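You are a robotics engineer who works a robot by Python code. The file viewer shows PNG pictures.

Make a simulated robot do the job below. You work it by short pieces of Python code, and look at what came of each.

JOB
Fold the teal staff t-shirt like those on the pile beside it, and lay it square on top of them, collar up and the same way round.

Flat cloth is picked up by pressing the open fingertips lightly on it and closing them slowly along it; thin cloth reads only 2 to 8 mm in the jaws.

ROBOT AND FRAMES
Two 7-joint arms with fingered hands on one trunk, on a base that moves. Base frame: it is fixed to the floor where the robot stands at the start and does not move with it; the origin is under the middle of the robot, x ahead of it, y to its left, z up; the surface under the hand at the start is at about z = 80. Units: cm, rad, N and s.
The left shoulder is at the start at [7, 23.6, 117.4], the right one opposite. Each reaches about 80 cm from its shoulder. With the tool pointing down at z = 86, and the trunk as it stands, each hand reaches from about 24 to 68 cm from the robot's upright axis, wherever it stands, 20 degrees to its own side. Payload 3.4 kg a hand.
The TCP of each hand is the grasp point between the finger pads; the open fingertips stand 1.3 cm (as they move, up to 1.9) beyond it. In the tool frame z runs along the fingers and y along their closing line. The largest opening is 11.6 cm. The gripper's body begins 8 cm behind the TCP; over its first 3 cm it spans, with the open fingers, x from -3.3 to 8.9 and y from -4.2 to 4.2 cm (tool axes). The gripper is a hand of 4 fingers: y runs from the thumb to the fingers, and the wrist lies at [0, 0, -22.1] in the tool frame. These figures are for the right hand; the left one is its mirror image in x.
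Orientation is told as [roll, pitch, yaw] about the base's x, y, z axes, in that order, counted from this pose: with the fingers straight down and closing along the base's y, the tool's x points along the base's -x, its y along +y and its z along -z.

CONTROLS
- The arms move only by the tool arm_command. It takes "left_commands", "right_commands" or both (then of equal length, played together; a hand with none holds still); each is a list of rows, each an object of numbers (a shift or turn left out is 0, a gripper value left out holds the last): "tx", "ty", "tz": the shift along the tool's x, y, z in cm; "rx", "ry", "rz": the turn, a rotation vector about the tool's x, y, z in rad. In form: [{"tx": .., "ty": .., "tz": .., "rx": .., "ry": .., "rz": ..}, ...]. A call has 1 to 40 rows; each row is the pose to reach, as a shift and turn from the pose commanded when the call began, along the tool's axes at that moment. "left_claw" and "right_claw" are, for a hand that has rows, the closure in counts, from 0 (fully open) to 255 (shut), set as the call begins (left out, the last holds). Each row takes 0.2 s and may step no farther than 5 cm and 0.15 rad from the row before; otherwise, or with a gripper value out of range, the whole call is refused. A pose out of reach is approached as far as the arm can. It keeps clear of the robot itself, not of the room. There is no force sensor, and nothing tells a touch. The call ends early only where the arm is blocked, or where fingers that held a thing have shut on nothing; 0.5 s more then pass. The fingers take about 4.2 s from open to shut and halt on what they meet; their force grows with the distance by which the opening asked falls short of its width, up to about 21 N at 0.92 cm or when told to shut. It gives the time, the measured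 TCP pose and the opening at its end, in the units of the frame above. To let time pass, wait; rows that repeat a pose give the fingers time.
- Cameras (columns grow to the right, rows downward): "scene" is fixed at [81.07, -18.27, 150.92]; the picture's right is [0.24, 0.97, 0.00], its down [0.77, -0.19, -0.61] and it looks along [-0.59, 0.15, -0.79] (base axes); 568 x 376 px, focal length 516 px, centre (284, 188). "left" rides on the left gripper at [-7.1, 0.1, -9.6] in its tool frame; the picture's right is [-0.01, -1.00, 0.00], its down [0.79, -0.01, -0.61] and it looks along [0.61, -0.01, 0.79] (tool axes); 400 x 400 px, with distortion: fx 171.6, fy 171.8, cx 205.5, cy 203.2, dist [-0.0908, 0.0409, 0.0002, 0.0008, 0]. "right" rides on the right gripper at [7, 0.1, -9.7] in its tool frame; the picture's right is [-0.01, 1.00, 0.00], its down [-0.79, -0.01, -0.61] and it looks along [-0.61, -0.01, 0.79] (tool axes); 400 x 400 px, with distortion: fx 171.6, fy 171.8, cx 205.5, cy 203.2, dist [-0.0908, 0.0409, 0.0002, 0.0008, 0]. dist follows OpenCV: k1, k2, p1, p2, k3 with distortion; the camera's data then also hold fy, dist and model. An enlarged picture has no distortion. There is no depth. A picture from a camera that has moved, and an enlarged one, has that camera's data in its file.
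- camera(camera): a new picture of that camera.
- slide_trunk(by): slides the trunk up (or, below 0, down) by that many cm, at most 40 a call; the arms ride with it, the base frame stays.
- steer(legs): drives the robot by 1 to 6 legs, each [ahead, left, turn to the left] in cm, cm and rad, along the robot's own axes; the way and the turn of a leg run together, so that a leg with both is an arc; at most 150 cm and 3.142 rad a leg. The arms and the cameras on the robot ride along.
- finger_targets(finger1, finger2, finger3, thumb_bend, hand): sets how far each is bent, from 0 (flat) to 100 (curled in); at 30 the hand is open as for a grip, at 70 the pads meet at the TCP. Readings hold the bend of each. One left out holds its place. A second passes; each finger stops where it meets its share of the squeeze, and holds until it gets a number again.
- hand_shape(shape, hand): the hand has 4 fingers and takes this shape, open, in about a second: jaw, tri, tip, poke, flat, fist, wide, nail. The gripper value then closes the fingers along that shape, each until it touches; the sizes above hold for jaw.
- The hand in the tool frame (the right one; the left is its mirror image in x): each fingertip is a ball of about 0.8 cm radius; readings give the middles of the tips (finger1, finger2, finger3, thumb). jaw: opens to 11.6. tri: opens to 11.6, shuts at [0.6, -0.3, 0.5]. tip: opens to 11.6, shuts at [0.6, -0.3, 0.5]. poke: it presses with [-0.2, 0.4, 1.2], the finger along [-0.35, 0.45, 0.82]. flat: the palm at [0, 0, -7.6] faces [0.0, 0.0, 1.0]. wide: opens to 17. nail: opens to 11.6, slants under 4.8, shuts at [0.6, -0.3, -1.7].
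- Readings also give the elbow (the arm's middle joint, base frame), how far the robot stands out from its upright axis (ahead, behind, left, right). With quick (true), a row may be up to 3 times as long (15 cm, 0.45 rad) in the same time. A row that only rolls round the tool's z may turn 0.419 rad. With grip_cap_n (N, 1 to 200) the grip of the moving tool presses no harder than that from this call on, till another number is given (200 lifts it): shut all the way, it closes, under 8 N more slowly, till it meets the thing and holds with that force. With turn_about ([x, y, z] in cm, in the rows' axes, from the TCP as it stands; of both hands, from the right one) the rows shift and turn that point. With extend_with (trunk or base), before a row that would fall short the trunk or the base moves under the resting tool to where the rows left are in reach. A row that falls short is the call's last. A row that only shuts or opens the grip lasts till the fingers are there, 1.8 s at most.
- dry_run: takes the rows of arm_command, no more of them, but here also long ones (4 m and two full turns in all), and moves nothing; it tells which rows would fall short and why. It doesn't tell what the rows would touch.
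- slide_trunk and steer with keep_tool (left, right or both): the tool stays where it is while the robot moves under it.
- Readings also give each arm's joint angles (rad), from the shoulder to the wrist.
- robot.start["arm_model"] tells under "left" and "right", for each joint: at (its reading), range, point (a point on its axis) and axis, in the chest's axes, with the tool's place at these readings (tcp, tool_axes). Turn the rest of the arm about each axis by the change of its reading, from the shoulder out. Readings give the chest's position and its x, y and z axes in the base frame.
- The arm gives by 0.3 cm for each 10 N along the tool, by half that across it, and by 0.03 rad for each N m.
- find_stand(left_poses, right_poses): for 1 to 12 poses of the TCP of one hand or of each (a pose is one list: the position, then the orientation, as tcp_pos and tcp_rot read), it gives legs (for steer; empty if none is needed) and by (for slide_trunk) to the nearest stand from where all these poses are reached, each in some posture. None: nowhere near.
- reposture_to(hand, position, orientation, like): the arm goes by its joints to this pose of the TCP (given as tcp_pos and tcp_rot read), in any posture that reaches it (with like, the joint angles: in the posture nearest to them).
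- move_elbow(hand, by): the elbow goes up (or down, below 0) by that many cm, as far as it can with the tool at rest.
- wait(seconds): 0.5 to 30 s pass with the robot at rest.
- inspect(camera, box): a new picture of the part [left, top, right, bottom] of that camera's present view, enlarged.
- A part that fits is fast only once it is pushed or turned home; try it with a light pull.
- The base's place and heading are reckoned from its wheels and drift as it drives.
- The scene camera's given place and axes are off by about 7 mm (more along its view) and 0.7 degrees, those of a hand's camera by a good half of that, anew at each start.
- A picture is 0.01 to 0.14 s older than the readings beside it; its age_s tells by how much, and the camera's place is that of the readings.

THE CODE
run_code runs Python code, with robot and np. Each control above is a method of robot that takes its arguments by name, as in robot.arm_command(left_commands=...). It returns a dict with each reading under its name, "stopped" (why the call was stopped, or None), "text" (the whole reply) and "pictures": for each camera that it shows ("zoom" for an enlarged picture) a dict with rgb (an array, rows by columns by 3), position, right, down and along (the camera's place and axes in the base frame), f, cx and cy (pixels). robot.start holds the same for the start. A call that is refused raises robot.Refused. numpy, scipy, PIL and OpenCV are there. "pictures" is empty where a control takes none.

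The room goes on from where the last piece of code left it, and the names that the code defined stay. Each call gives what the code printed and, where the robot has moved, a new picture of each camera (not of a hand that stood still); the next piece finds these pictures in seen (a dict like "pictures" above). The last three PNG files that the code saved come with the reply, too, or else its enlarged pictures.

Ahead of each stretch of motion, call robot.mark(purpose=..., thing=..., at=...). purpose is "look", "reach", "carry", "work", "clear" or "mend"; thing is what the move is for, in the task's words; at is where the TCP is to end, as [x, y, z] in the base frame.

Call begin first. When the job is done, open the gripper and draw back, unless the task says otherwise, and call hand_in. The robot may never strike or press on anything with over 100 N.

Request:
begin()

```text
The code runs in /workdir/runs/start0.
time_s: 0.0
left_tcp_pos: [48.98, 11.49, 104.29]
left_tcp_rot: [0.003, 0.0, 0.0]
left_width: 11.59
left_shape: jaw
left_bend: [30.0, 30.0, 30.0, 30.0]
left_fingertips: [[-1.88, 6.55, 0.47], [1.94, 6.61, 0.51], [1.97, -6.64, 0.5], [-1.91, -6.53, 0.55]]
left_joint angles: [1.761, 0.572, -1.539, 1.602, -1.408, 1.702, -0.529]
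left_elbow: [31.1, 36.0, 122.2]
right_tcp_pos: [37.5, -29.07, 106.52]
right_tcp_rot: [0.002, 0.002, 0.0]
right_width: 11.59
right_shape: jaw
right_bend: [30.0, 30.0, 30.0, 30.0]
right_fingertips: [[1.91, 6.63, 0.53], [-1.89, 6.66, 0.54], [-1.86, -6.62, 0.47], [2.0, -6.59, 0.54]]
right_joint angles: [2.344, 1.293, -2.019, 2.145, -1.241, 1.714, 2.4]
right_elbow: [15.0, -49.2, 123.5]
trunk travel left (down, up): [-68.1, 25.9]
robot x, y, heading: [-0.2, -0.03, 0.0]
stands out: [58.0, 26.0, 42.0, 56.0]
chest position: [0.3, -0.09, 117.44]
chest axes: [[1.0, 0.0, -0.0026], [0.0, 1.0, 0.0007], [0.0026, -0.0007, 1.0]]
at 0 s; pictures: scene, right, left
```

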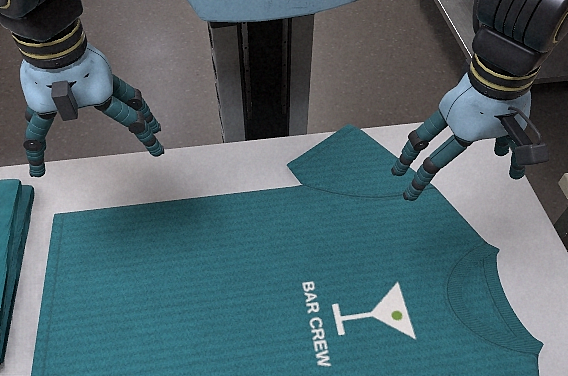

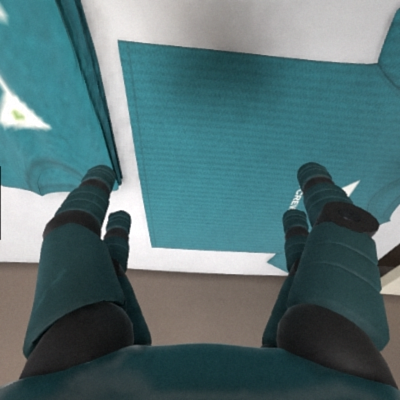

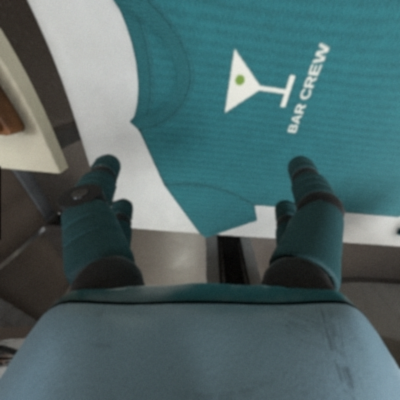

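```python
import numpy as np, cv2
from PIL import Image
print(robot.start.keys())
for k,v in robot.start['pictures'].items():
    print(k,{a:(b if a!='rgb' else b.shape) for a,b in v.items()})
print(robot.start['arm_model'])
def proj(p,P):
    P=np.asarray(P,float)
    d=P-np.array(p['position'])
    x=d@np.array(p['right']);y=d@np.array(p['down']);z=d@np.array(p['along'])
    zz=np.where(z>1e-3,z,1e-3)
    x=x/zz;y=y/zz
    ok=z>1e-3
    if p.get('dist') is not None:
        k1,k2,p1,p2,k3=p['dist']
        r2=x*x+y*y
        ok&=r2<4
        f=1+k1*r2+k2*r2*r2+k3*r2**3
        x,y=x*f+2*p1*x*y+p2*(r2+2*x*x),y*f+p1*(r2+2*y*y)+2*p2*x*y
    u=x*p['f']+p['cx'];v=y*p.get('fy',p['f'])+p['cy']
    return np.where(ok,u,-1),np.where(ok,v,-1)
def ray(p,u,v):
    if p.get('dist') is not None:
        K=np.array([[p['f'],0,p['cx']],[0,p.get('fy',p['f']),p['cy']],[0,0,1.]])
        x,y=cv2.undistortPointsIter(np.array([[[u,v]]],float),K,np.array(p['dist'],float),None,None,(3,100,1e-9))[0,0]
    else:
        x=(u-p['cx'])/p['f'];y=(v-p['cy'])/p.get('fy',p['f'])
    return x*np.array(p['right'])+y*np.array(p['down'])+np.array(p['along'])
def bp(p,u,v,z=80.):
    r=ray(p,u,v);o=np.array(p['position'])
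    return o+r*(z-o[2])/r[2]
def topmap(p,z=80.,xr=(10,110),yr=(-90,60),s=6,grid=True):
    # picture: up = +x, left = +y
    xs=np.arange(xr[1],xr[0],-1/s);ys=np.arange(yr[1],yr[0],-1/s)
    X,Y=np.meshgrid(xs,ys,indexing='ij')
    u,v=proj(p,np.stack([X,Y,np.full_like(X,z)],-1))
    im=cv2.remap(np.ascontiguousarray(p['rgb']),u.astype('f4'),v.astype('f4'),cv2.INTER_CUBIC)
    if grid:
        ov=im.copy()
        for x in range(int(np.ceil(xr[0]/10))*10,int(xr[1])+1,10):
            r=int(round((xr[1]-x)*s));cv2.line(ov,(0,r),(im.shape[1],r),(255,255,0),1);cv2.putText(im,str(x),(2,r-2),0,0.4,(255,60,60),1);cv2.putText(ov,str(x),(2,r-2),0,0.4,(255,60,60),1)
        for y in range(int(np.ceil(yr[0]/10))*10,int(yr[1])+1,10):
            c=int(round((yr[1]-y)*s));cv2.line(ov,(c,0),(c,im.shape[0]),(255,255,0),1);cv2.putText(im,str(y),(c+2,12),0,0.4,(255,60,60),1);cv2.putText(ov,str(y),(c+2,12),0,0.4,(255,60,60),1)
        im=cv2.addWeighted(im,0.72,ov,0.28,0)
    return im
def save(im,n): Image.fromarray(im).save(n)
S=robot.start['pictures']
for k in S: save(topmap(S[k]),f'top_{k}.png')
```

```text
dict_keys(['stopped', 'text', 'time_s', 'left_tcp_pos', 'left_tcp_rot', 'left_width', 'left_shape', 'left_bend', 'left_fingertips', 'left_joint angles', 'left_elbow', 'right_tcp_pos', 'right_tcp_rot', 'right_width', 'right_shape', 'right_bend', 'right_fingertips', 'right_joint angles', 'right_elbow', 'trunk travel left (down, up)', 'robot x, y, heading', 'stands out', 'chest position', 'chest axes', 'pictures', 'arm_model'])
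scene {'position': array([ 81.07, -18.27, 150.92]), 'right': array([0.2395, 0.9709, 0.    ]), 'down': array([ 0.7707, -0.1901, -0.6082]), 'along': array([-0.5905,  0.1457, -0.7938]), 'f': 516.5, 'cx': 284.0, 'cy': 188.0, 'age_s': 0.106, 'rgb': (376, 568, 3)}
right {'position': array([ 30.56, -28.99, 116.24]), 'right': array([0.0092, 1.    , 0.0025]), 'down': array([ 0.7968, -0.0088,  0.6042]), 'along': array([ 0.6042, -0.0035, -0.7968]), 'f': 171.6, 'cx': 205.5, 'cy': 203.2, 'fy': 171.8, 'dist': array([-0.0908,  0.0409,  0.0002,  0.0008,  0.    ]), 'model': 'radial', 'age_s': 0.119, 'rgb': (400, 400, 3)}
left {'position': array([ 56.25,  11.55, 113.89]), 'right': array([ 0.0094, -1.    , -0.0038]), 'down': array([-0.7937, -0.0097,  0.6083]), 'along': array([-0.6083, -0.0027, -0.7937]), 'f': 171.6, 'cx': 205.5, 'cy': 203.2, 'fy': 171.8, 'dist': array([-0.0908,  0.0409,  0.0002,  0.0008,  0.    ]), 'model': 'radial', 'age_s': 0.107, 'rgb': (400, 400, 3)}
{'left': {'at': [1.76139, 0.57282, -1.53903, 1.60151, -1.40813, 1.70082, -0.52883], 'range': [[-1.15192, 2.96706], [-0.40143, 2.56563], [-2.56563, 2.56563], [0.03491, 2.51327], [-2.86234, 2.86234], [-2.00713, 2.00713], [-3.00197, 3.00197]], 'point': [[6.7, 17.0, 0.01], [6.7, 23.69, 0.01], [13.46, 28.14, 1.33], [30.76, 36.11, 4.8], [38.03, 29.28, 6.54], [48.34, 11.61, 9.24], [48.37, 11.62, 3.74]], 'axis': [[0.0, -1.0, 0.0007], [-0.1919, 0.0007, 0.9814], [-0.8247, -0.5421, -0.1609], [0.2087, -0.0274, -0.9776], [-0.5, 0.8561, -0.1307], [0.8632, 0.5048, 0.0045], [-0.0044, -0.0014, 1.0]], 'slides': [False, False, False, False, False, False, False], 'tcp': [48.44, 11.64, -12.9], 'tool_axes': [[-1.0, -0.0003, -0.0044], [-0.0003, 1.0, 0.0014], [0.0044, 0.0014, -1.0]]}, 'right': {'at': [2.34415, 1.29416, -2.02022, 2.14518, -1.2411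, 1.71356, 2.3993], 'range': [[-1.15192, 2.96706], [-0.40143, 2.56563], [-2.56563, 2.56563], [0.03491, 2.51327], [-2.86234, 2.86234], [-2.00713, 2.00713], [-3.00197, 3.00197]], 'point': [[6.7, -16.83, 0.04], [6.7, -23.52, 0.04], [8.3, -31.42, 1.62], [14.67, -49.12, 6.14], [23.07, -43.97, 8.47], [36.88, -28.92, 11.46], [36.89, -28.92, 5.96]], 'axis': [[0.0, -1.0, 0.0007], [0.7004, -0.0005, -0.7138], [0.1949, -0.9618, 0.192], [-0.3326, 0.1193, 0.9355], [0.6687, 0.7293, 0.1447], [-0.7368, 0.6761, -0.0022], [0.0033, 0.0004, -1.0]], 'slides': [False, False, False, False, False, False, False], 'tcp': [36.95, -28.91, -10.68], 'tool_axes': [[-1.0, 0.0002, -0.0033], [0.0002, 1.0, 0.0004], [0.0033, 0.0004, -1.0]]}}
at 0 s; pictures: top_scene.png, top_right.png, top_left.png
```

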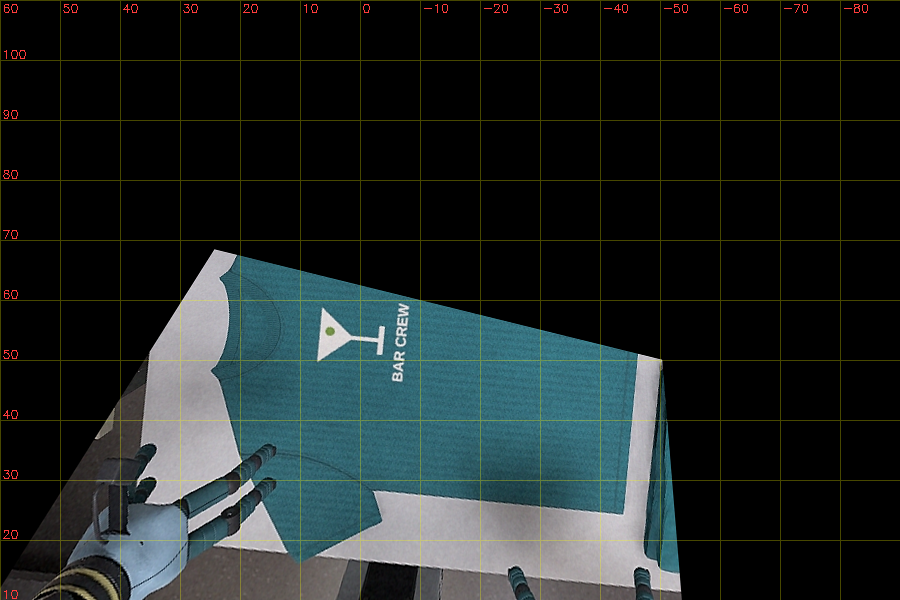

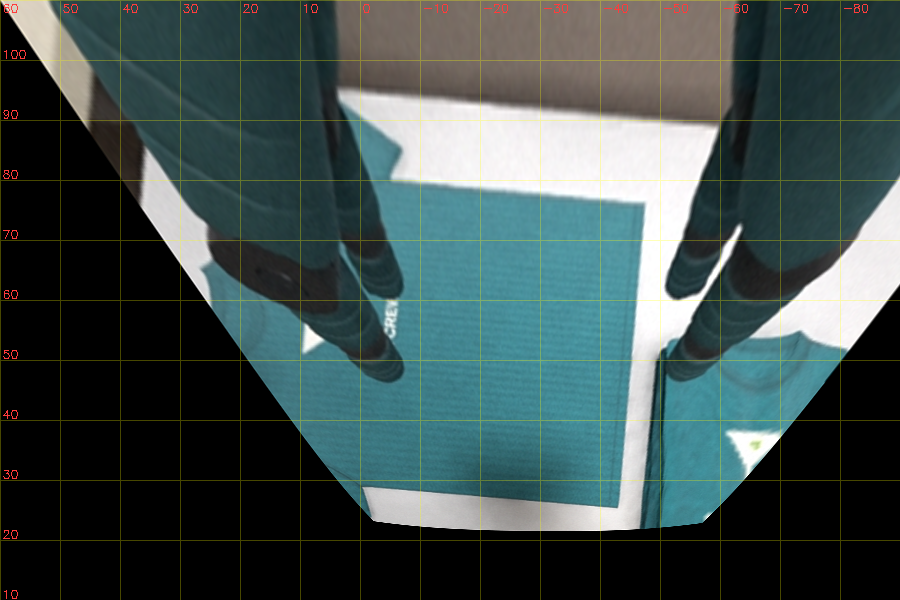

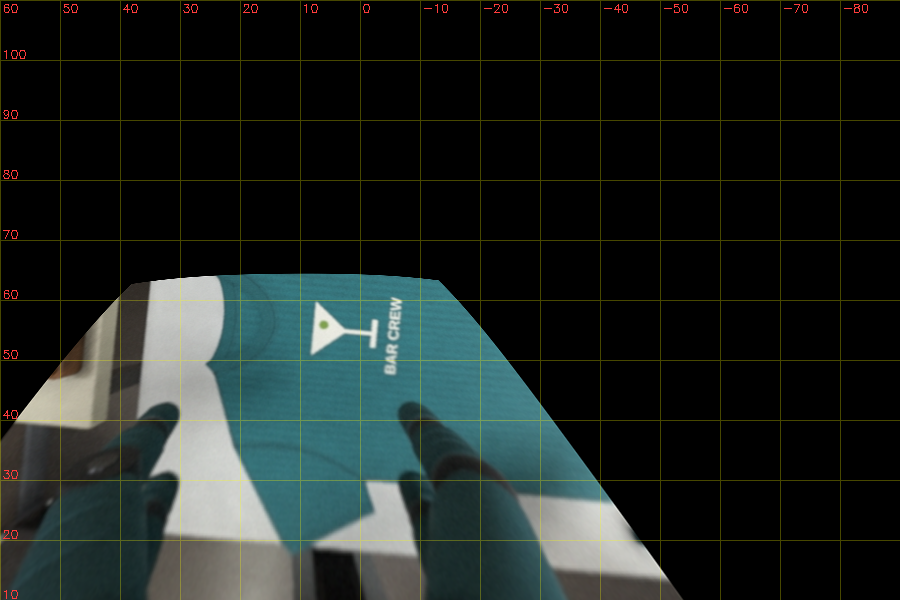

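```python
r=robot.inspect(camera='right',box=[0,0,200,220]); save(r['pictures']['zoom']['rgb'],'a.png'); print({a:(b if a!='rgb' else b.shape) for a,b in r['pictures']['zoom'].items()})
r=robot.inspect(camera='scene',box=[380,200,568,376]); save(r['pictures']['zoom']['rgb'],'b.png')
r=robot.inspect(camera='scene',box=[0,160,140,376]); save(r['pictures']['zoom']['rgb'],'c.png')
```

```text
{'position': array([ 30.56, -28.99, 116.24]), 'right': array([0.0092, 1.    , 0.0025]), 'down': array([ 0.7968, -0.0088,  0.6042]), 'along': array([ 0.6042, -0.0035, -0.7968]), 'f': 298.7, 'cx': 373.7, 'cy': 369.4, 'age_s': 0.119, 'rgb': (400, 400, 3)}
at 0 s; pictures: a.png, b.png, c.png
```

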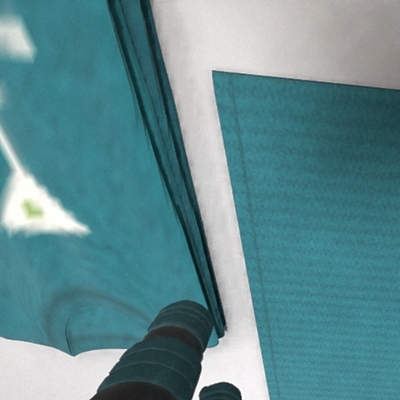

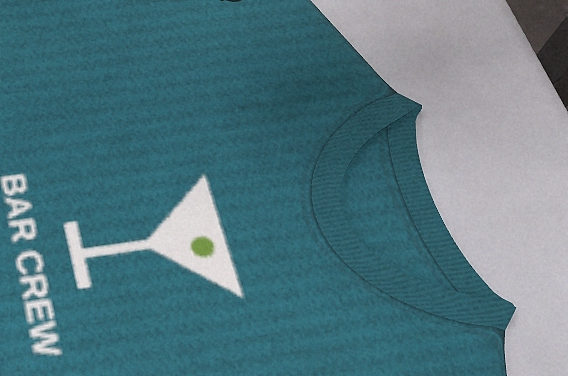

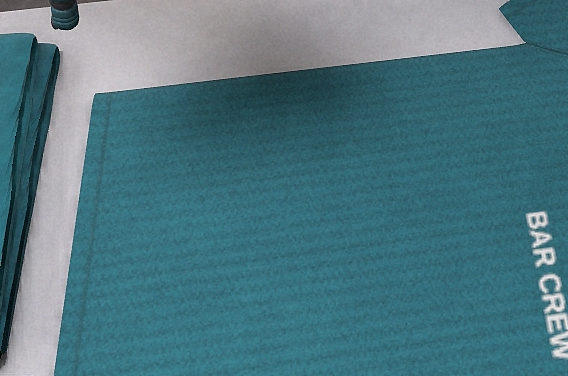

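```python
Z={}
def zoom(cam,box,name,up=2):
    r=robot.inspect(camera=cam,box=box);p=r['pictures']['zoom'];Z[name]=p
    im=p['rgb']
    if up!=1: im=cv2.resize(im,None,fx=up,fy=up,interpolation=cv2.INTER_CUBIC)
    save(im,name+'.png');return p
zoom('right',[0,60,140,200],'r1')
zoom('scene',[0,170,60,280],'s1')
zoom('scene',[0,280,60,376],'s2')
```

```text
at 0 s; pictures: r1.png, s1.png, s2.png
```

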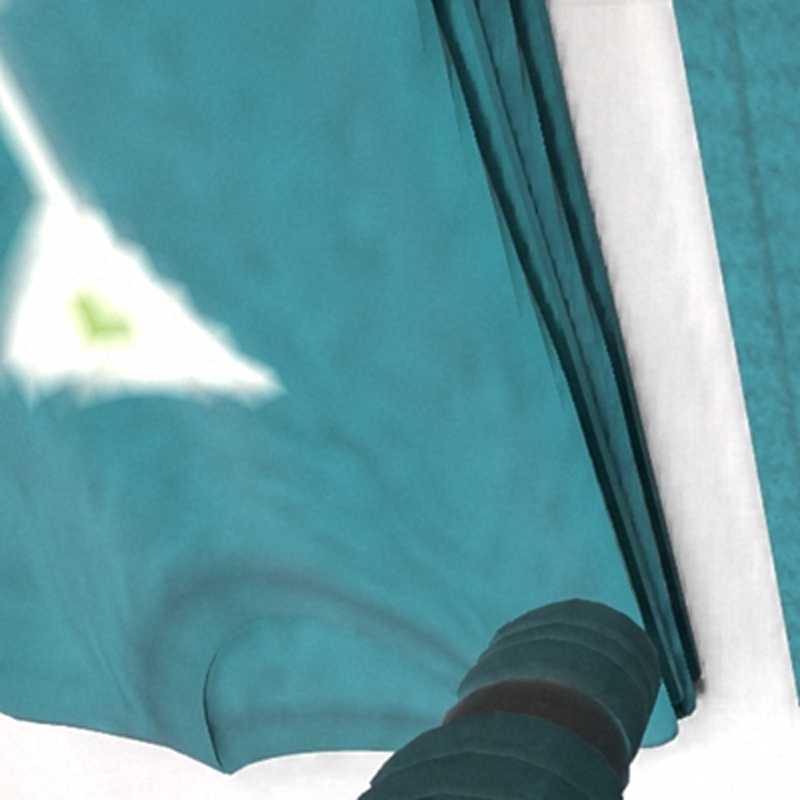

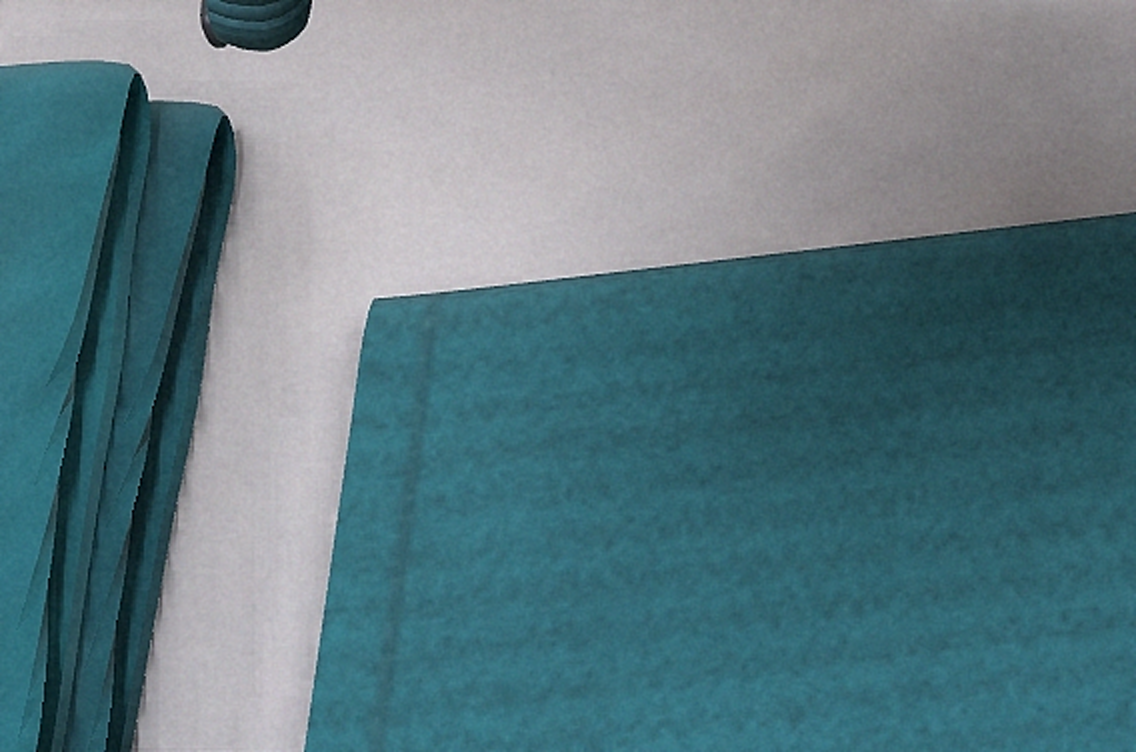

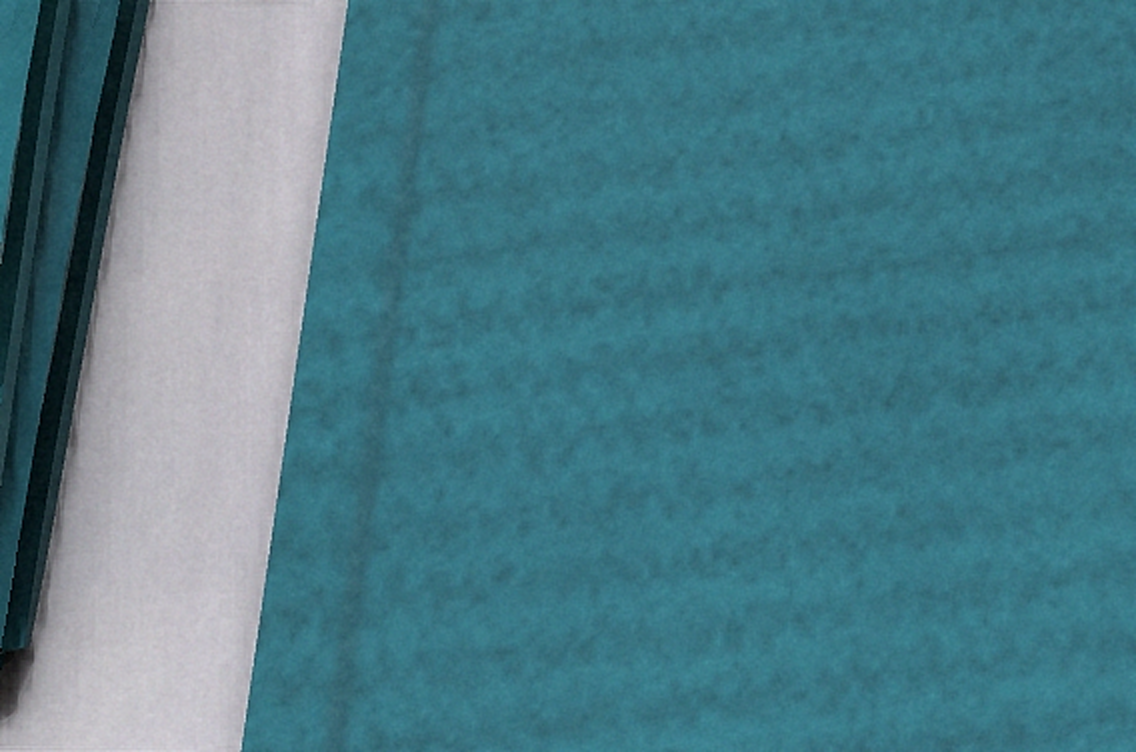

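```python
zoom('scene',[270,110,460,236],'s3')
zoom('left',[110,20,340,250],'l1')
zoom('right',[220,20,400,290],'r2')
```

```text
at 0 s; pictures: s3.png, l1.png, r2.png
```

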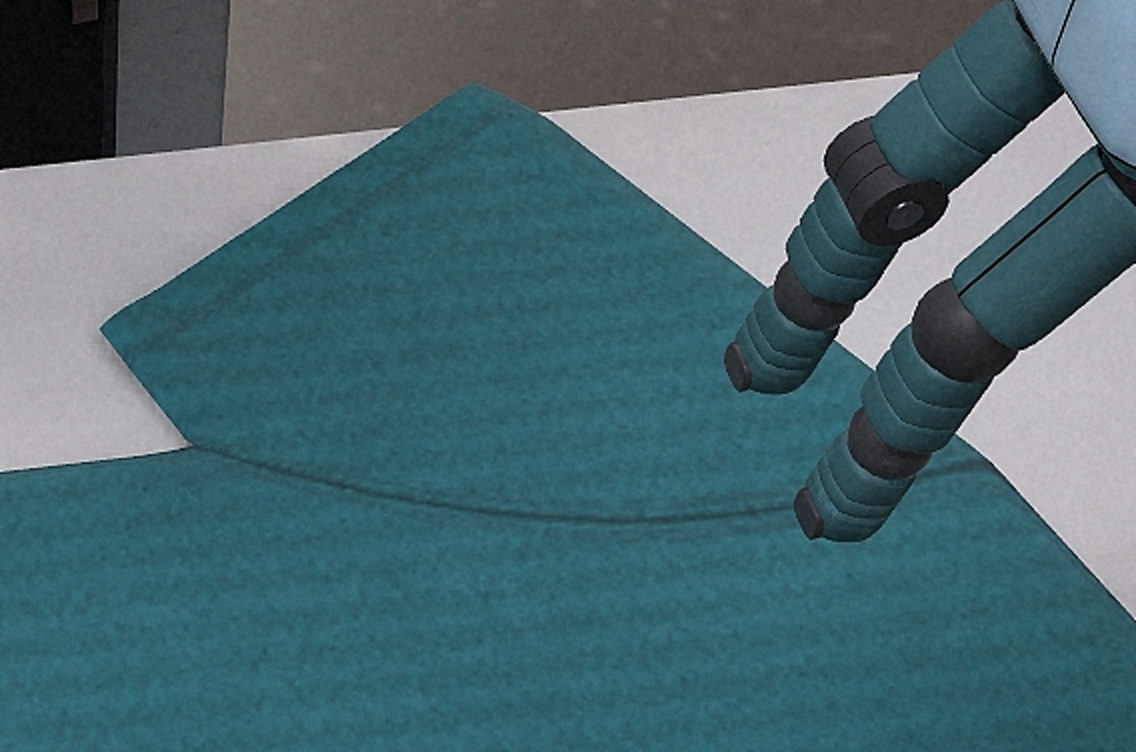

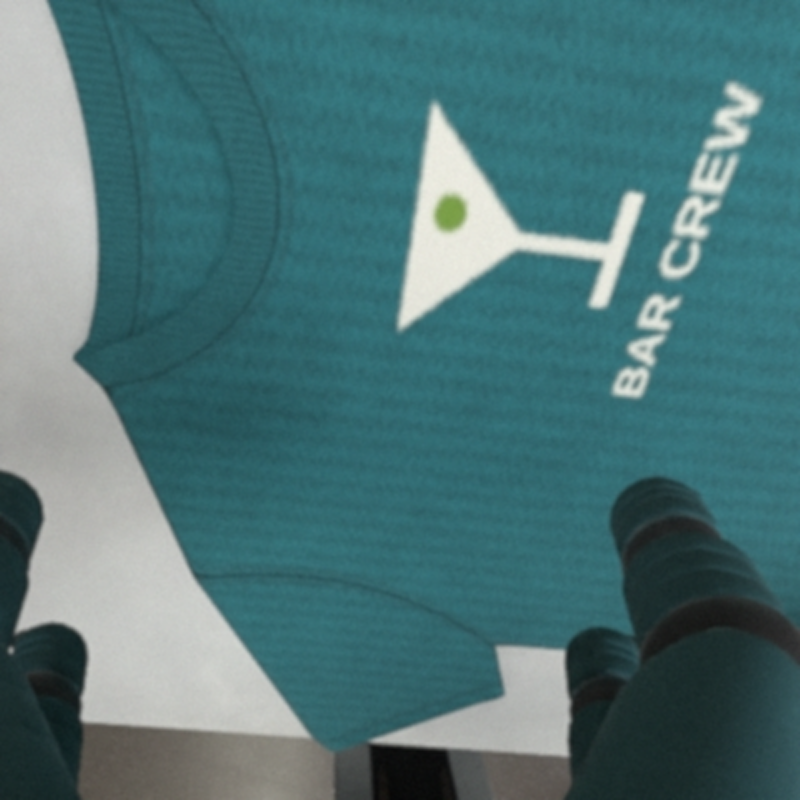

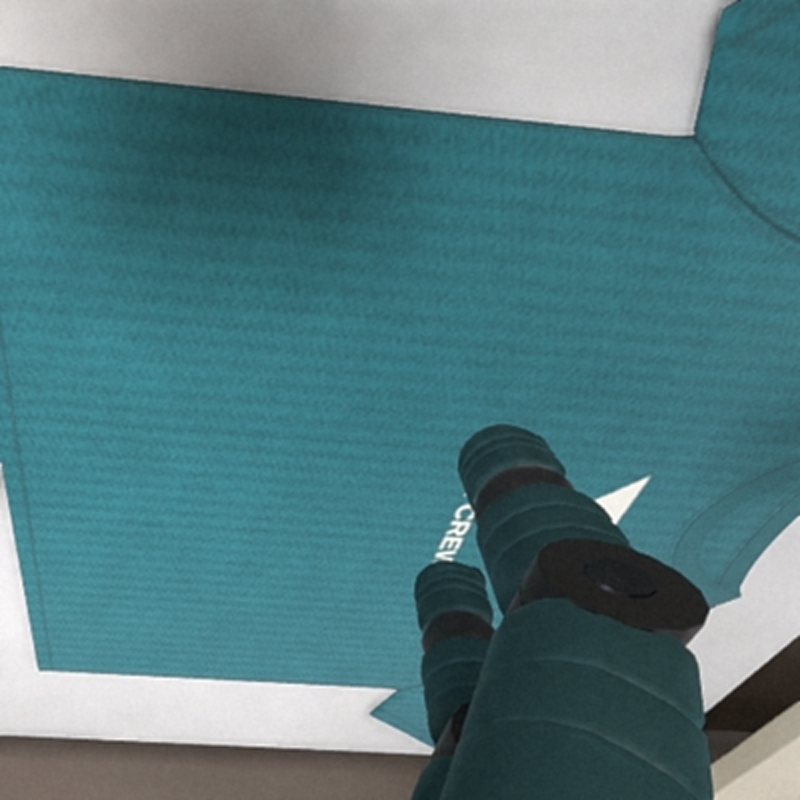

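```python
zoom('scene',[290,220,560,376],'s4')
zoom('scene',[0,100,190,226],'s5')
zoom('right',[60,20,320,280],'r3')
```

```text
at 0 s; pictures: s4.png, s5.png, r3.png
```

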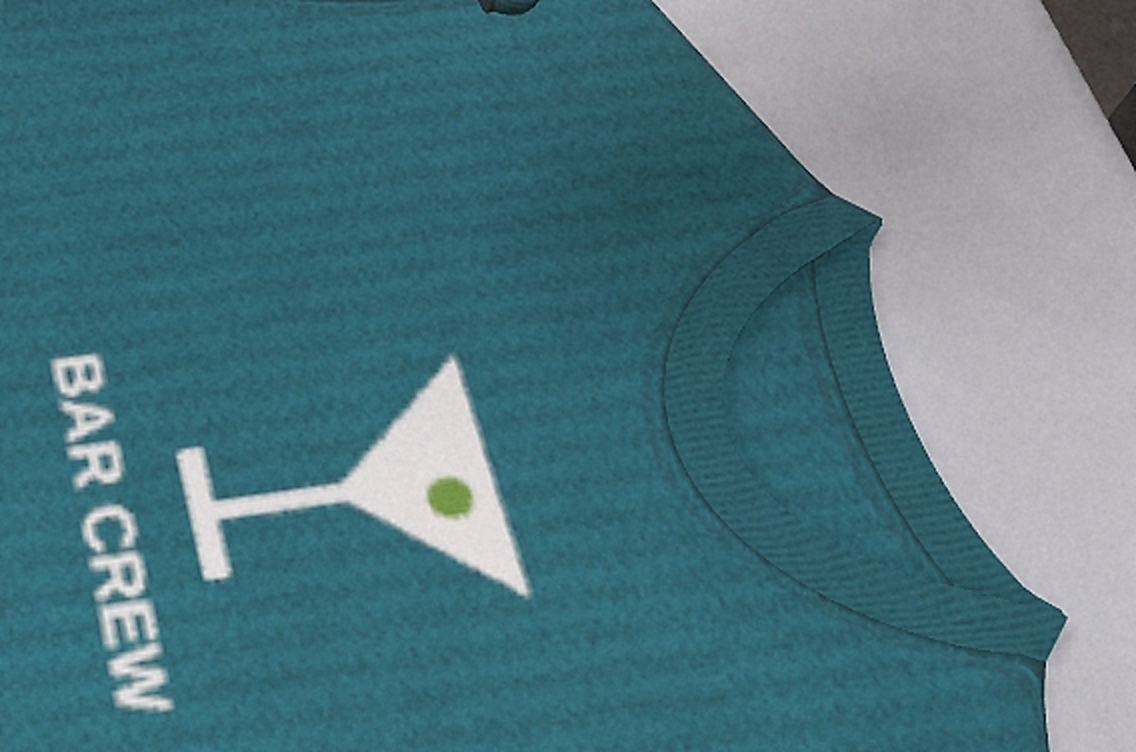

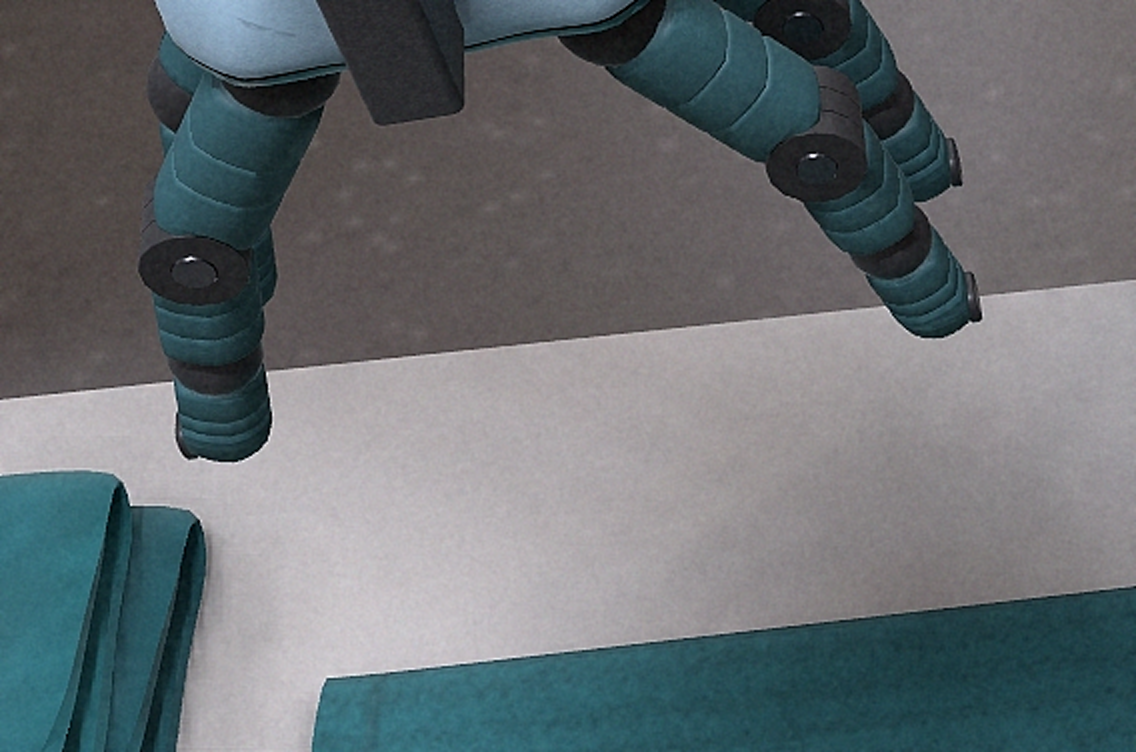

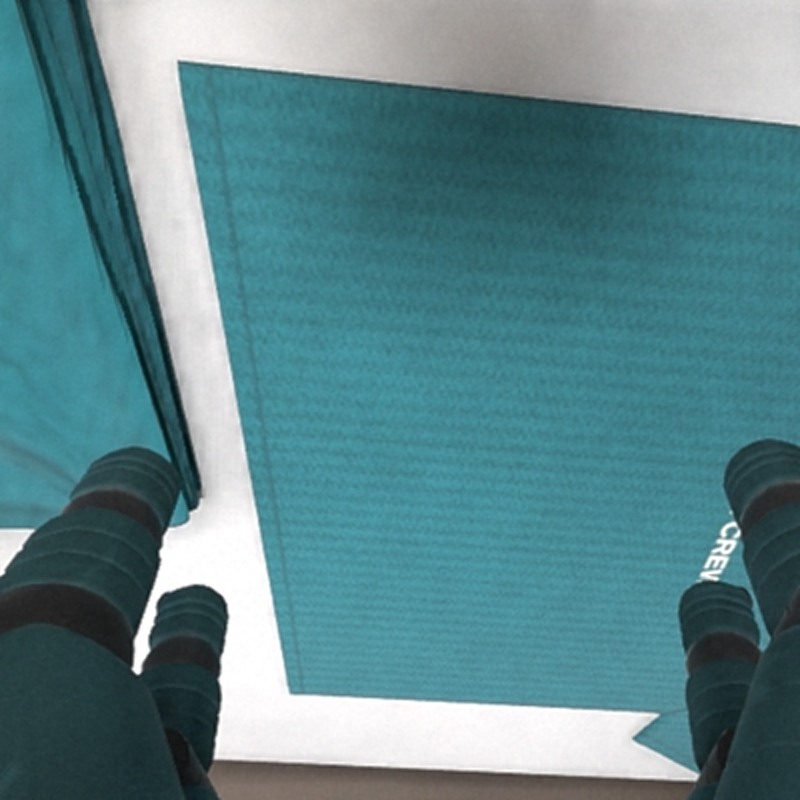

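```python
from scipy.optimize import least_squares
from scipy.spatial.transform import Rotation as Rot
R0=np.diag([-1.,1,-1])
def rmat(rpy): return Rot.from_euler('xyz',rpy).as_matrix()@R0
st=robot.start
def tips(rd,h): return np.array(rd[h+'_tcp_pos'])+np.array(rd[h+'_fingertips'])@rmat(rd[h+'_tcp_rot']).T
print(tips(st,'left'),tips(st,'right'))
obs=[('s3','slo',100,328),('s3','pit',192,446),('s3','sh',992,463),('s3','stip',475,84),
('l1','olive',450,212),('l1','gn',398,333),('l1','gf',434,99),('l1','cn',73,357),('l1','cbn',107,388),('l1','sh',196,575),('l1','slo',505,694),('l1','pit',496,645),('l1','bn',598,308),('l1','bf',634,192),('l1','stip',333,753),
('s4','olive',450,497),('s4','gn',455,354),('s4','gf',530,599),('s4','cn',882,220),('s4','cbn',832,194),('s4','cf',1067,618),('s4','bn',188,450),('s4','bf',217,579),
('r2','pit',695,136),('r2','gn',651,475),('r2','cf',740,597),('r2','hf',39,669),('r2','pitf',397,688),('r2','slof',369,713),
('r3','hn',178,61),('r3','hf',290,693),('r3','pitf',660,713),('r3','slof',632,738),('s5','hn',327,679)]
names=sorted({o[1] for o in obs})
TL=tips(st,'left');TR=tips(st,'right')
fobs=[('s3',TL[3],775,355),('s3',TL[2],848,503),('s5',TR[2],225,418),('s5',TR[1],932,297),('s5',TR[0],912,160)]
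def corr(p,c):
    q=dict(p);A=np.array([p['right'],p['down'],p['along']]).T
    A2=A@Rot.from_rotvec(c[3:]).as_matrix()
    q['position']=np.array(p['position'])+A@c[:3];q['right'],q['down'],q['along']=A2.T
    return q
for f in fobs: print(f[0],np.array(proj(Z[f[0]],f[1]))*2,f[2:])
```

```text
[[ 50.86        18.04138052 103.83965209]
 [ 47.04        18.10150025 103.79983227]
 [ 47.01         4.85152988 103.77008228]
 [ 50.89         4.96167938 103.7204125 ]] [[ 35.58897034 -22.43895326 106.00708208]
 [ 39.38894286 -22.40893332 105.98954213]
 [ 39.3590298  -35.68904676 106.03304192]
 [ 35.49889764 -35.65890682 105.97082219]]
s3 [889.9373489  519.75602794] (775, 355)
s3 [807.93162968 365.94916984] (848, 503)
s5 [258.27027861 443.21956558] (225, 418)
s5 [971.71053424 318.04168431] (932, 297)
s5 [950.93954688 179.39041893] (912, 160)
at 0 s; pictures: none, as the robot has not moved
```

```python
fobs=[('s3',TL[2],775,355),('s3',TL[3],848,503),('s5',TR[2],225,418),('s5',TR[1],932,297),('s5',TR[0],912,160)]
cam_of=lambda n:{'s':0,'l':1,'r':2}[n[0]]
def res(x):
    C=x[:18].reshape(3,6);zt=x[18];P=x[19:].reshape(-1,2);out=[]
    for n,k,u,v in obs:
        p=corr(Z[n],C[cam_of(n)]);uu,vv=proj(p,[*P[names.index(k)],zt]);out+=[(uu*2-u)/2.5,(vv*2-v)/2.5]
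    for n,Q,u,v in fobs:
        p=corr(Z[n],C[0]);uu,vv=proj(p,Q);out+=[(uu*2-u)/7,(vv*2-v)/7]
    out+=list(C[0]/np.array([.5,.5,.9,.008,.008,.008]))+list(C[1]/np.array([.3,.3,.4,.005,.005,.005]))+list(C[2]/np.array([.3,.3,.4,.005,.005,.005]))+[(zt-80.4)/1.5]
    return np.array(out,float)
P0=[]
for k in names:
    o=[o for o in obs if o[1]==k][0];P0.append(bp(Z[o[0]],o[2]/2,o[3]/2)[:2])
sol=least_squares(res,np.r_[np.zeros(18),80,np.ravel(P0)])
np.set_printoptions(precision=3,suppress=True,linewidth=160)
CC=sol.x[:18].reshape(3,6);print(CC,sol.x[18],np.sqrt(np.diag(np.linalg.inv(sol.jac.T@sol.jac)))[18]);print(sol.fun)
KP=dict(zip(names,sol.x[19:].reshape(-1,2)));print(KP)
CAM={'scene':CC[0],'left':CC[1],'right':CC[2]}
ax=(KP['cn']+KP['cf'])/2-(KP['hn']+KP['hf'])/2;print(np.linalg.norm(ax),np.degrees(np.arctan2(ax[0],ax[1])))
ev=ax/np.linalg.norm(ax);eu=np.array([ev[1],-ev[0]]);O=(KP['hn']+KP['hf'])/2
for k in names: print(k,np.array([(KP[k]-O)@eu,(KP[k]-O)@ev]))
save(topmap(corr(S['right'],CAM['right']),z=83.5,xr=(10,65),yr=(-90,-40),s=14),'a.png')
save(topmap(corr(S['scene'],CAM['scene']),z=80.3,xr=(5,75),yr=(-60,45),s=10),'b.png')
```

```text
[[ 0.609  0.214 -0.126 -0.002  0.002 -0.005]
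 [ 0.201  0.452 -0.339 -0.001  0.002  0.002]
 [-0.14  -0.239  0.688  0.001 -0.007  0.   ]] 80.44388532889391 0.33266668832785123
[ 0.023 -0.077  0.346 -0.263 -0.189  0.193 -0.133 -0.278  0.19   0.56  -0.264 -0.24  -0.051  0.074  0.157  0.448 -0.902 -0.097 -0.513  0.283  0.1   -0.166
  0.619  0.423  0.188 -0.284  0.834  0.288 -0.217 -0.984  0.251  0.425 -0.154  0.027 -0.018  0.094  0.194  0.321 -0.64   0.107  0.111 -0.154  0.06  -0.301
  0.594 -0.126 -0.275  0.158 -0.068 -0.389 -0.396 -0.008 -0.027  0.074 -0.167  0.14   0.031 -0.038  0.301 -0.232  0.026 -0.072  0.162 -0.135 -0.03   0.036
 -0.134  0.15  -0.854 -0.393  0.107  0.376 -0.594  0.08   0.495  0.048  0.623 -0.126  1.217  0.428 -0.14  -0.259  0.28  -0.589  0.671  1.505 -0.846 -0.24
  0.347  0.369 -0.466 -0.798  1.719  0.24  -1.368  0.03   0.029]
{'bf': array([56.535, -2.907]), 'bn': array([51.835, -2.521]), 'cbn': array([47.64 , 24.118]), 'cf': array([64.452, 24.103]), 'cn': array([49.156, 25.476]), 'gf': array([59.658,  6.979]), 'gn': array([50.573,  7.855]), 'hf': array([ 74.831, -47.223]), 'hn': array([ 25.693, -42.686]), 'olive': array([55.678,  5.713]), 'pit': array([29.339, -1.457]), 'pitf': array([78.724, -6.075]), 'sh': array([35.355, 20.748]), 'slo': array([24.42 , -3.003]), 'slof': array([83.589, -8.282]), 'stip': array([17.378, 11.001])}
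70.04999416700257 5.358685649136417
bf [ 2.319 42.449]
bn [-2.397 42.395]
cbn [-9.061 68.526]
cf [ 7.679 70.081]
cn [-7.679 70.019]
gf [ 4.505 52.584]
gn [-4.622 52.608]
hf [24.674  0.036]
hn [-24.674  -0.036]
olive [ 0.661 50.952]
pit [-24.894  41.354]
pitf [24.706 41.368]
sh [-20.978  64.023]
slo [-29.647  39.355]
slof [29.756 39.625]
stip [-37.966  52.64 ]
at 0 s; pictures: a.png, b.png
```

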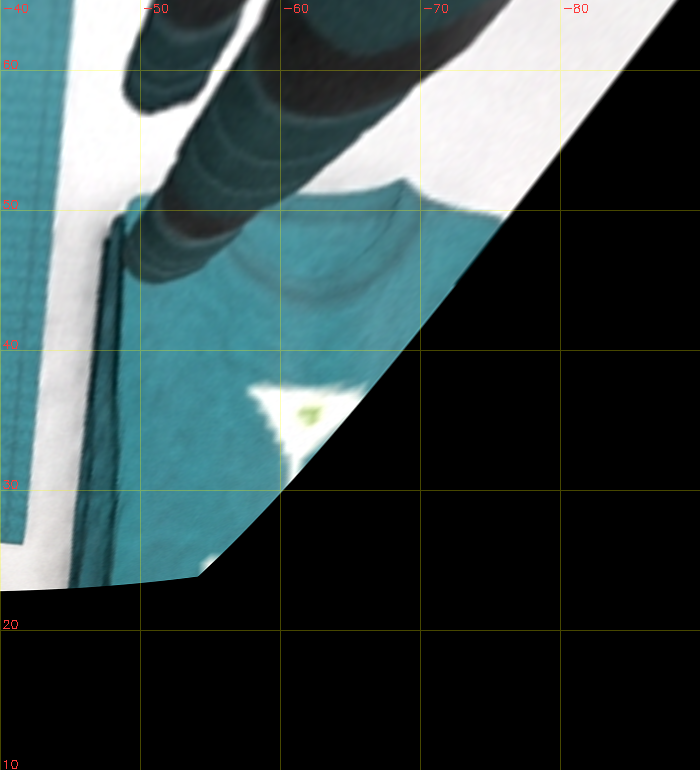

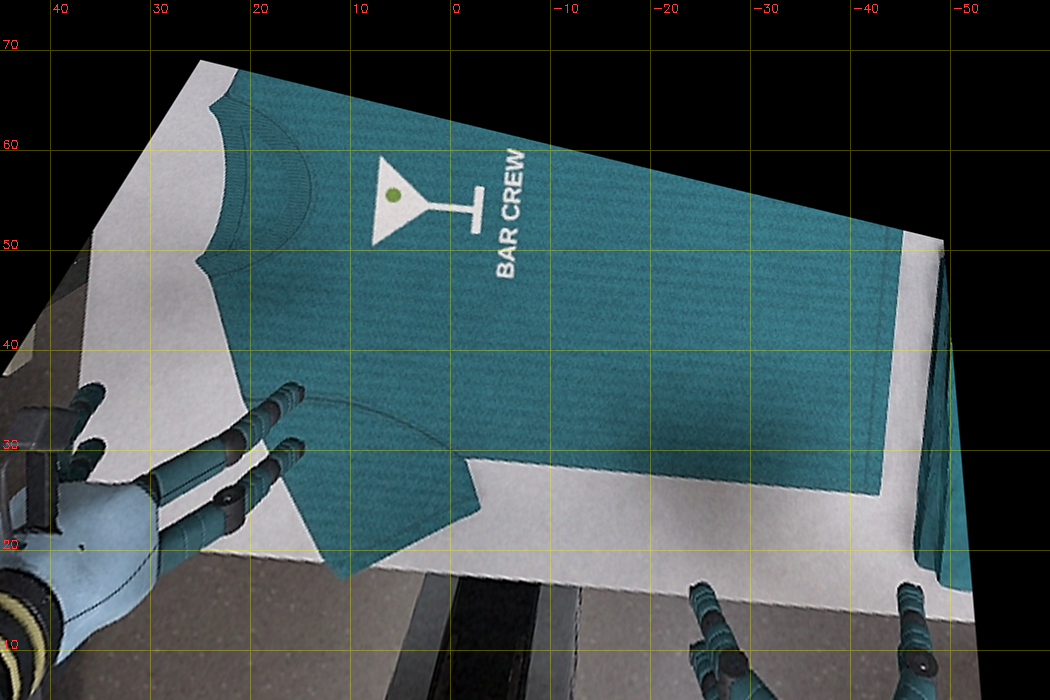

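```python
from scipy.spatial.transform import Slerp
CMD={h:(np.array(st[h+'_tcp_pos'],float),rmat(st[h+'_tcp_rot'])) for h in('left','right')}
LAST=[st]
def PW(u,v,z): return np.r_[O+u*eu+v*ev,z]
def rpy(R): return Rot.from_matrix(R@R0).as_euler('xyz')
def torows(h,poses):
    p0,Q0=CMD[h];rows=[]
    for p,Q in poses:
        t=Q0.T@(np.array(p)-p0);r=Rot.from_matrix(Q0.T@Q).as_rotvec()
        rows.append(dict(tx=float(t[0]),ty=float(t[1]),tz=float(t[2]),rx=float(r[0]),ry=float(r[1]),rz=float(r[2])))
    return rows
def ease(n,mix=0.7):
    s=np.arange(1,n+1)/n;return (1-mix)*s+mix*(0.5-0.5*np.cos(np.pi*s))
def line(a,b,n,mix=0.7,srot=None):
    s=ease(n,mix);sl=Slerp([0,1],Rot.from_matrix([a[1],b[1]]));sr=s if srot is None else srot(s)
    return [(a[0]+(np.array(b[0])-a[0])*t,sl(min(1,max(0,q))).as_matrix()) for t,q in zip(s,sr)]
def show(r):
    print('t',r['time_s'],'stopped',r['stopped'],'base',r['robot x, y, heading'],'chest',r['chest position'])
    for h in('left','right'):
        print(h,r[h+'_tcp_pos'],r[h+'_tcp_rot'],'err',np.array(r[h+'_tcp_pos'])-CMD[h][0],'w',r[h+'_width'],'bend',r[h+'_bend'],'tips',r[h+'_fingertips'],'q',r[h+'_joint angles'],'elb',r[h+'_elbow'])
def go(L=None,R=None,lc=None,rc=None,quiet=False,**kw):
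    if L is not None: kw['left_commands']=torows('left',L)
    if R is not None: kw['right_commands']=torows('right',R)
    if lc is not None: kw['left_claw']=int(lc)
    if rc is not None: kw['right_claw']=int(rc)
    r=robot.arm_command(**kw)
    if L is not None: CMD['left']=(np.array(L[-1][0],float),L[-1][1])
    if R is not None: CMD['right']=(np.array(R[-1][0],float),R[-1][1])
    LAST[0]=r
    if not quiet: show(r)
    if r['stopped']: print(r['text'])
    return r
def dry(L=None,R=None):
    kw={}
    if L is not None: kw['left_commands']=torows('left',L)
    if R is not None: kw['right_commands']=torows('right',R)
    r=robot.dry_run(**kw);print(r['text']);return r
TH=-np.arctan2(ev[0],ev[1]);YAW=np.pi/2+TH
QG=rmat([0,0,YAW])
a=13.7
gl=PW(-a,62.3,82);gr=PW(-a,3.5,82);print(gl,gr,YAW)
dry(L=[(gl+[0,0,5],QG),(gl,QG),(gl+[15,-1.4,27],QG),(gl+[-12,1,1],QG)],R=[(gr+[0,0,5],QG),(gr,QG),(gr+[15,-1.4,27],QG),(gr+[-12,1,1],QG)])
robot.mark(purpose='reach',thing='teal t-shirt, near fold line at shoulder and hem',at=[float(x) for x in gr])
r=go(L=line(CMD['left'],([46,15,99],rmat([0,0,0.6])),7),R=line(CMD['right'],([37,-40.2,105],rmat([0,0,0])),7),lc=60,rc=60)
```

```text
[42.44  18.352 82.   ] [ 36.949 -40.191  82.   ] 1.4772696186380965
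every row is in reach
left fingertips at the last pose, as now bent (base frame): [[23.9, 21.9, 82.5], [23.6, 18.1, 82.5], [36.7, 16.9, 82.5], [37.1, 20.7, 82.5]]
right fingertips at the last pose, as now bent (base frame): [[18.1, -40.4, 82.6], [18.5, -36.6, 82.6], [31.6, -37.9, 82.6], [31.3, -41.6, 82.6]]
t 2.8 stopped None base [-0.2, -0.03, 0.0] chest [0.26, -0.09, 117.44]
left [45.84, 15.08, 99.08] [0.0, -0.003, 0.599] err [-0.16  0.08  0.08] w 8.82 bend [40.0, 40.0, 40.0, 40.0] tips [[-1.89, 5.14, 0.48], [1.87, 5.19, 0.52], [1.91, -5.19, 0.48], [-1.89, -5.17, 0.46]] q [1.693, 0.763, -1.597, 1.838, -1.475, 1.602, 0.103] elb [28.6, 40.4, 120.0]
right [36.89, -40.14, 105.09] [0.002, 0.002, 0.0] err [-0.11  0.06  0.09] w 8.7 bend [40.0, 40.0, 40.0, 40.0] tips [[1.95, 5.13, 0.41], [-1.87, 5.18, 0.39], [-1.93, -5.16, 0.45], [1.93, -5.18, 0.51]] q [2.309, 1.574, -1.986, 2.032, -1.422, 1.859, 2.051] elb [9.7, -51.0, 118.3]
at 3 s; pictures: scene, right, left
```

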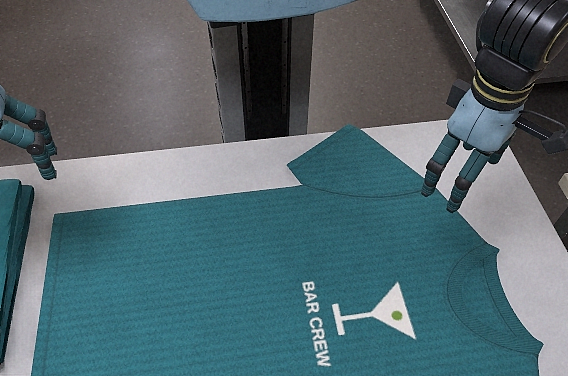

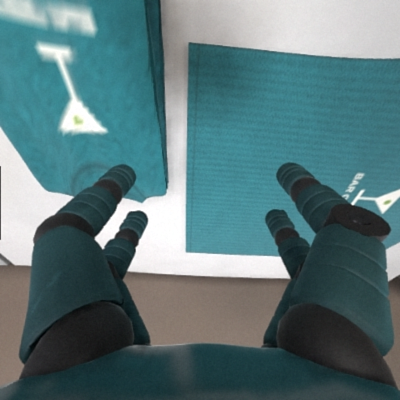

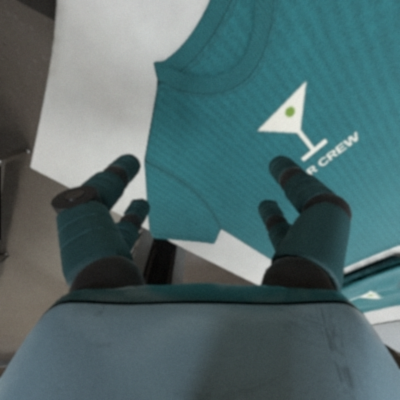

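```python
S2=dict(seen)
zoom('right',[0,0,210,210],'r4')
A=topmap(corr(S['right'],CAM['right']),z=83.5,xr=(15,60),yr=(-85,-40),s=14)
B=topmap(corr(S2['right'],CAM['right']),z=83.5,xr=(15,60),yr=(-85,-40),s=14)
save(np.hstack([A,B]),'a.png')
def tri(obs):
    M=np.zeros((3,3));b=np.zeros(3)
    for p,u,v in obs:
        d=ray(p,u,v);d/=np.linalg.norm(d);N=np.eye(3)-np.outer(d,d);M+=N;b+=N@np.array(p['position'])
    return np.linalg.solve(M,b)
def olive(p):
    im=p['rgb'].astype(float);m=(im[...,1]-im[...,2]>35)&(im[...,0]>im[...,2]);v,u=np.nonzero(m);return u.mean(),v.mean(),len(u)
o1=olive(Z['r1']);o2=olive(Z['r4']);print(o1,o2)
print(tri([(corr(Z['r1'],CAM['right']),*o1[:2]),(corr(Z['r4'],CAM['right']),*o2[:2])]))
```

```text
(np.float64(49.26063829787234), np.float64(160.2163120567376), 564) (np.float64(145.4623287671233), np.float64(228.34931506849315), 292)
[ 35.439 -62.342  83.308]
at 3 s; pictures: r4.png, a.png
```

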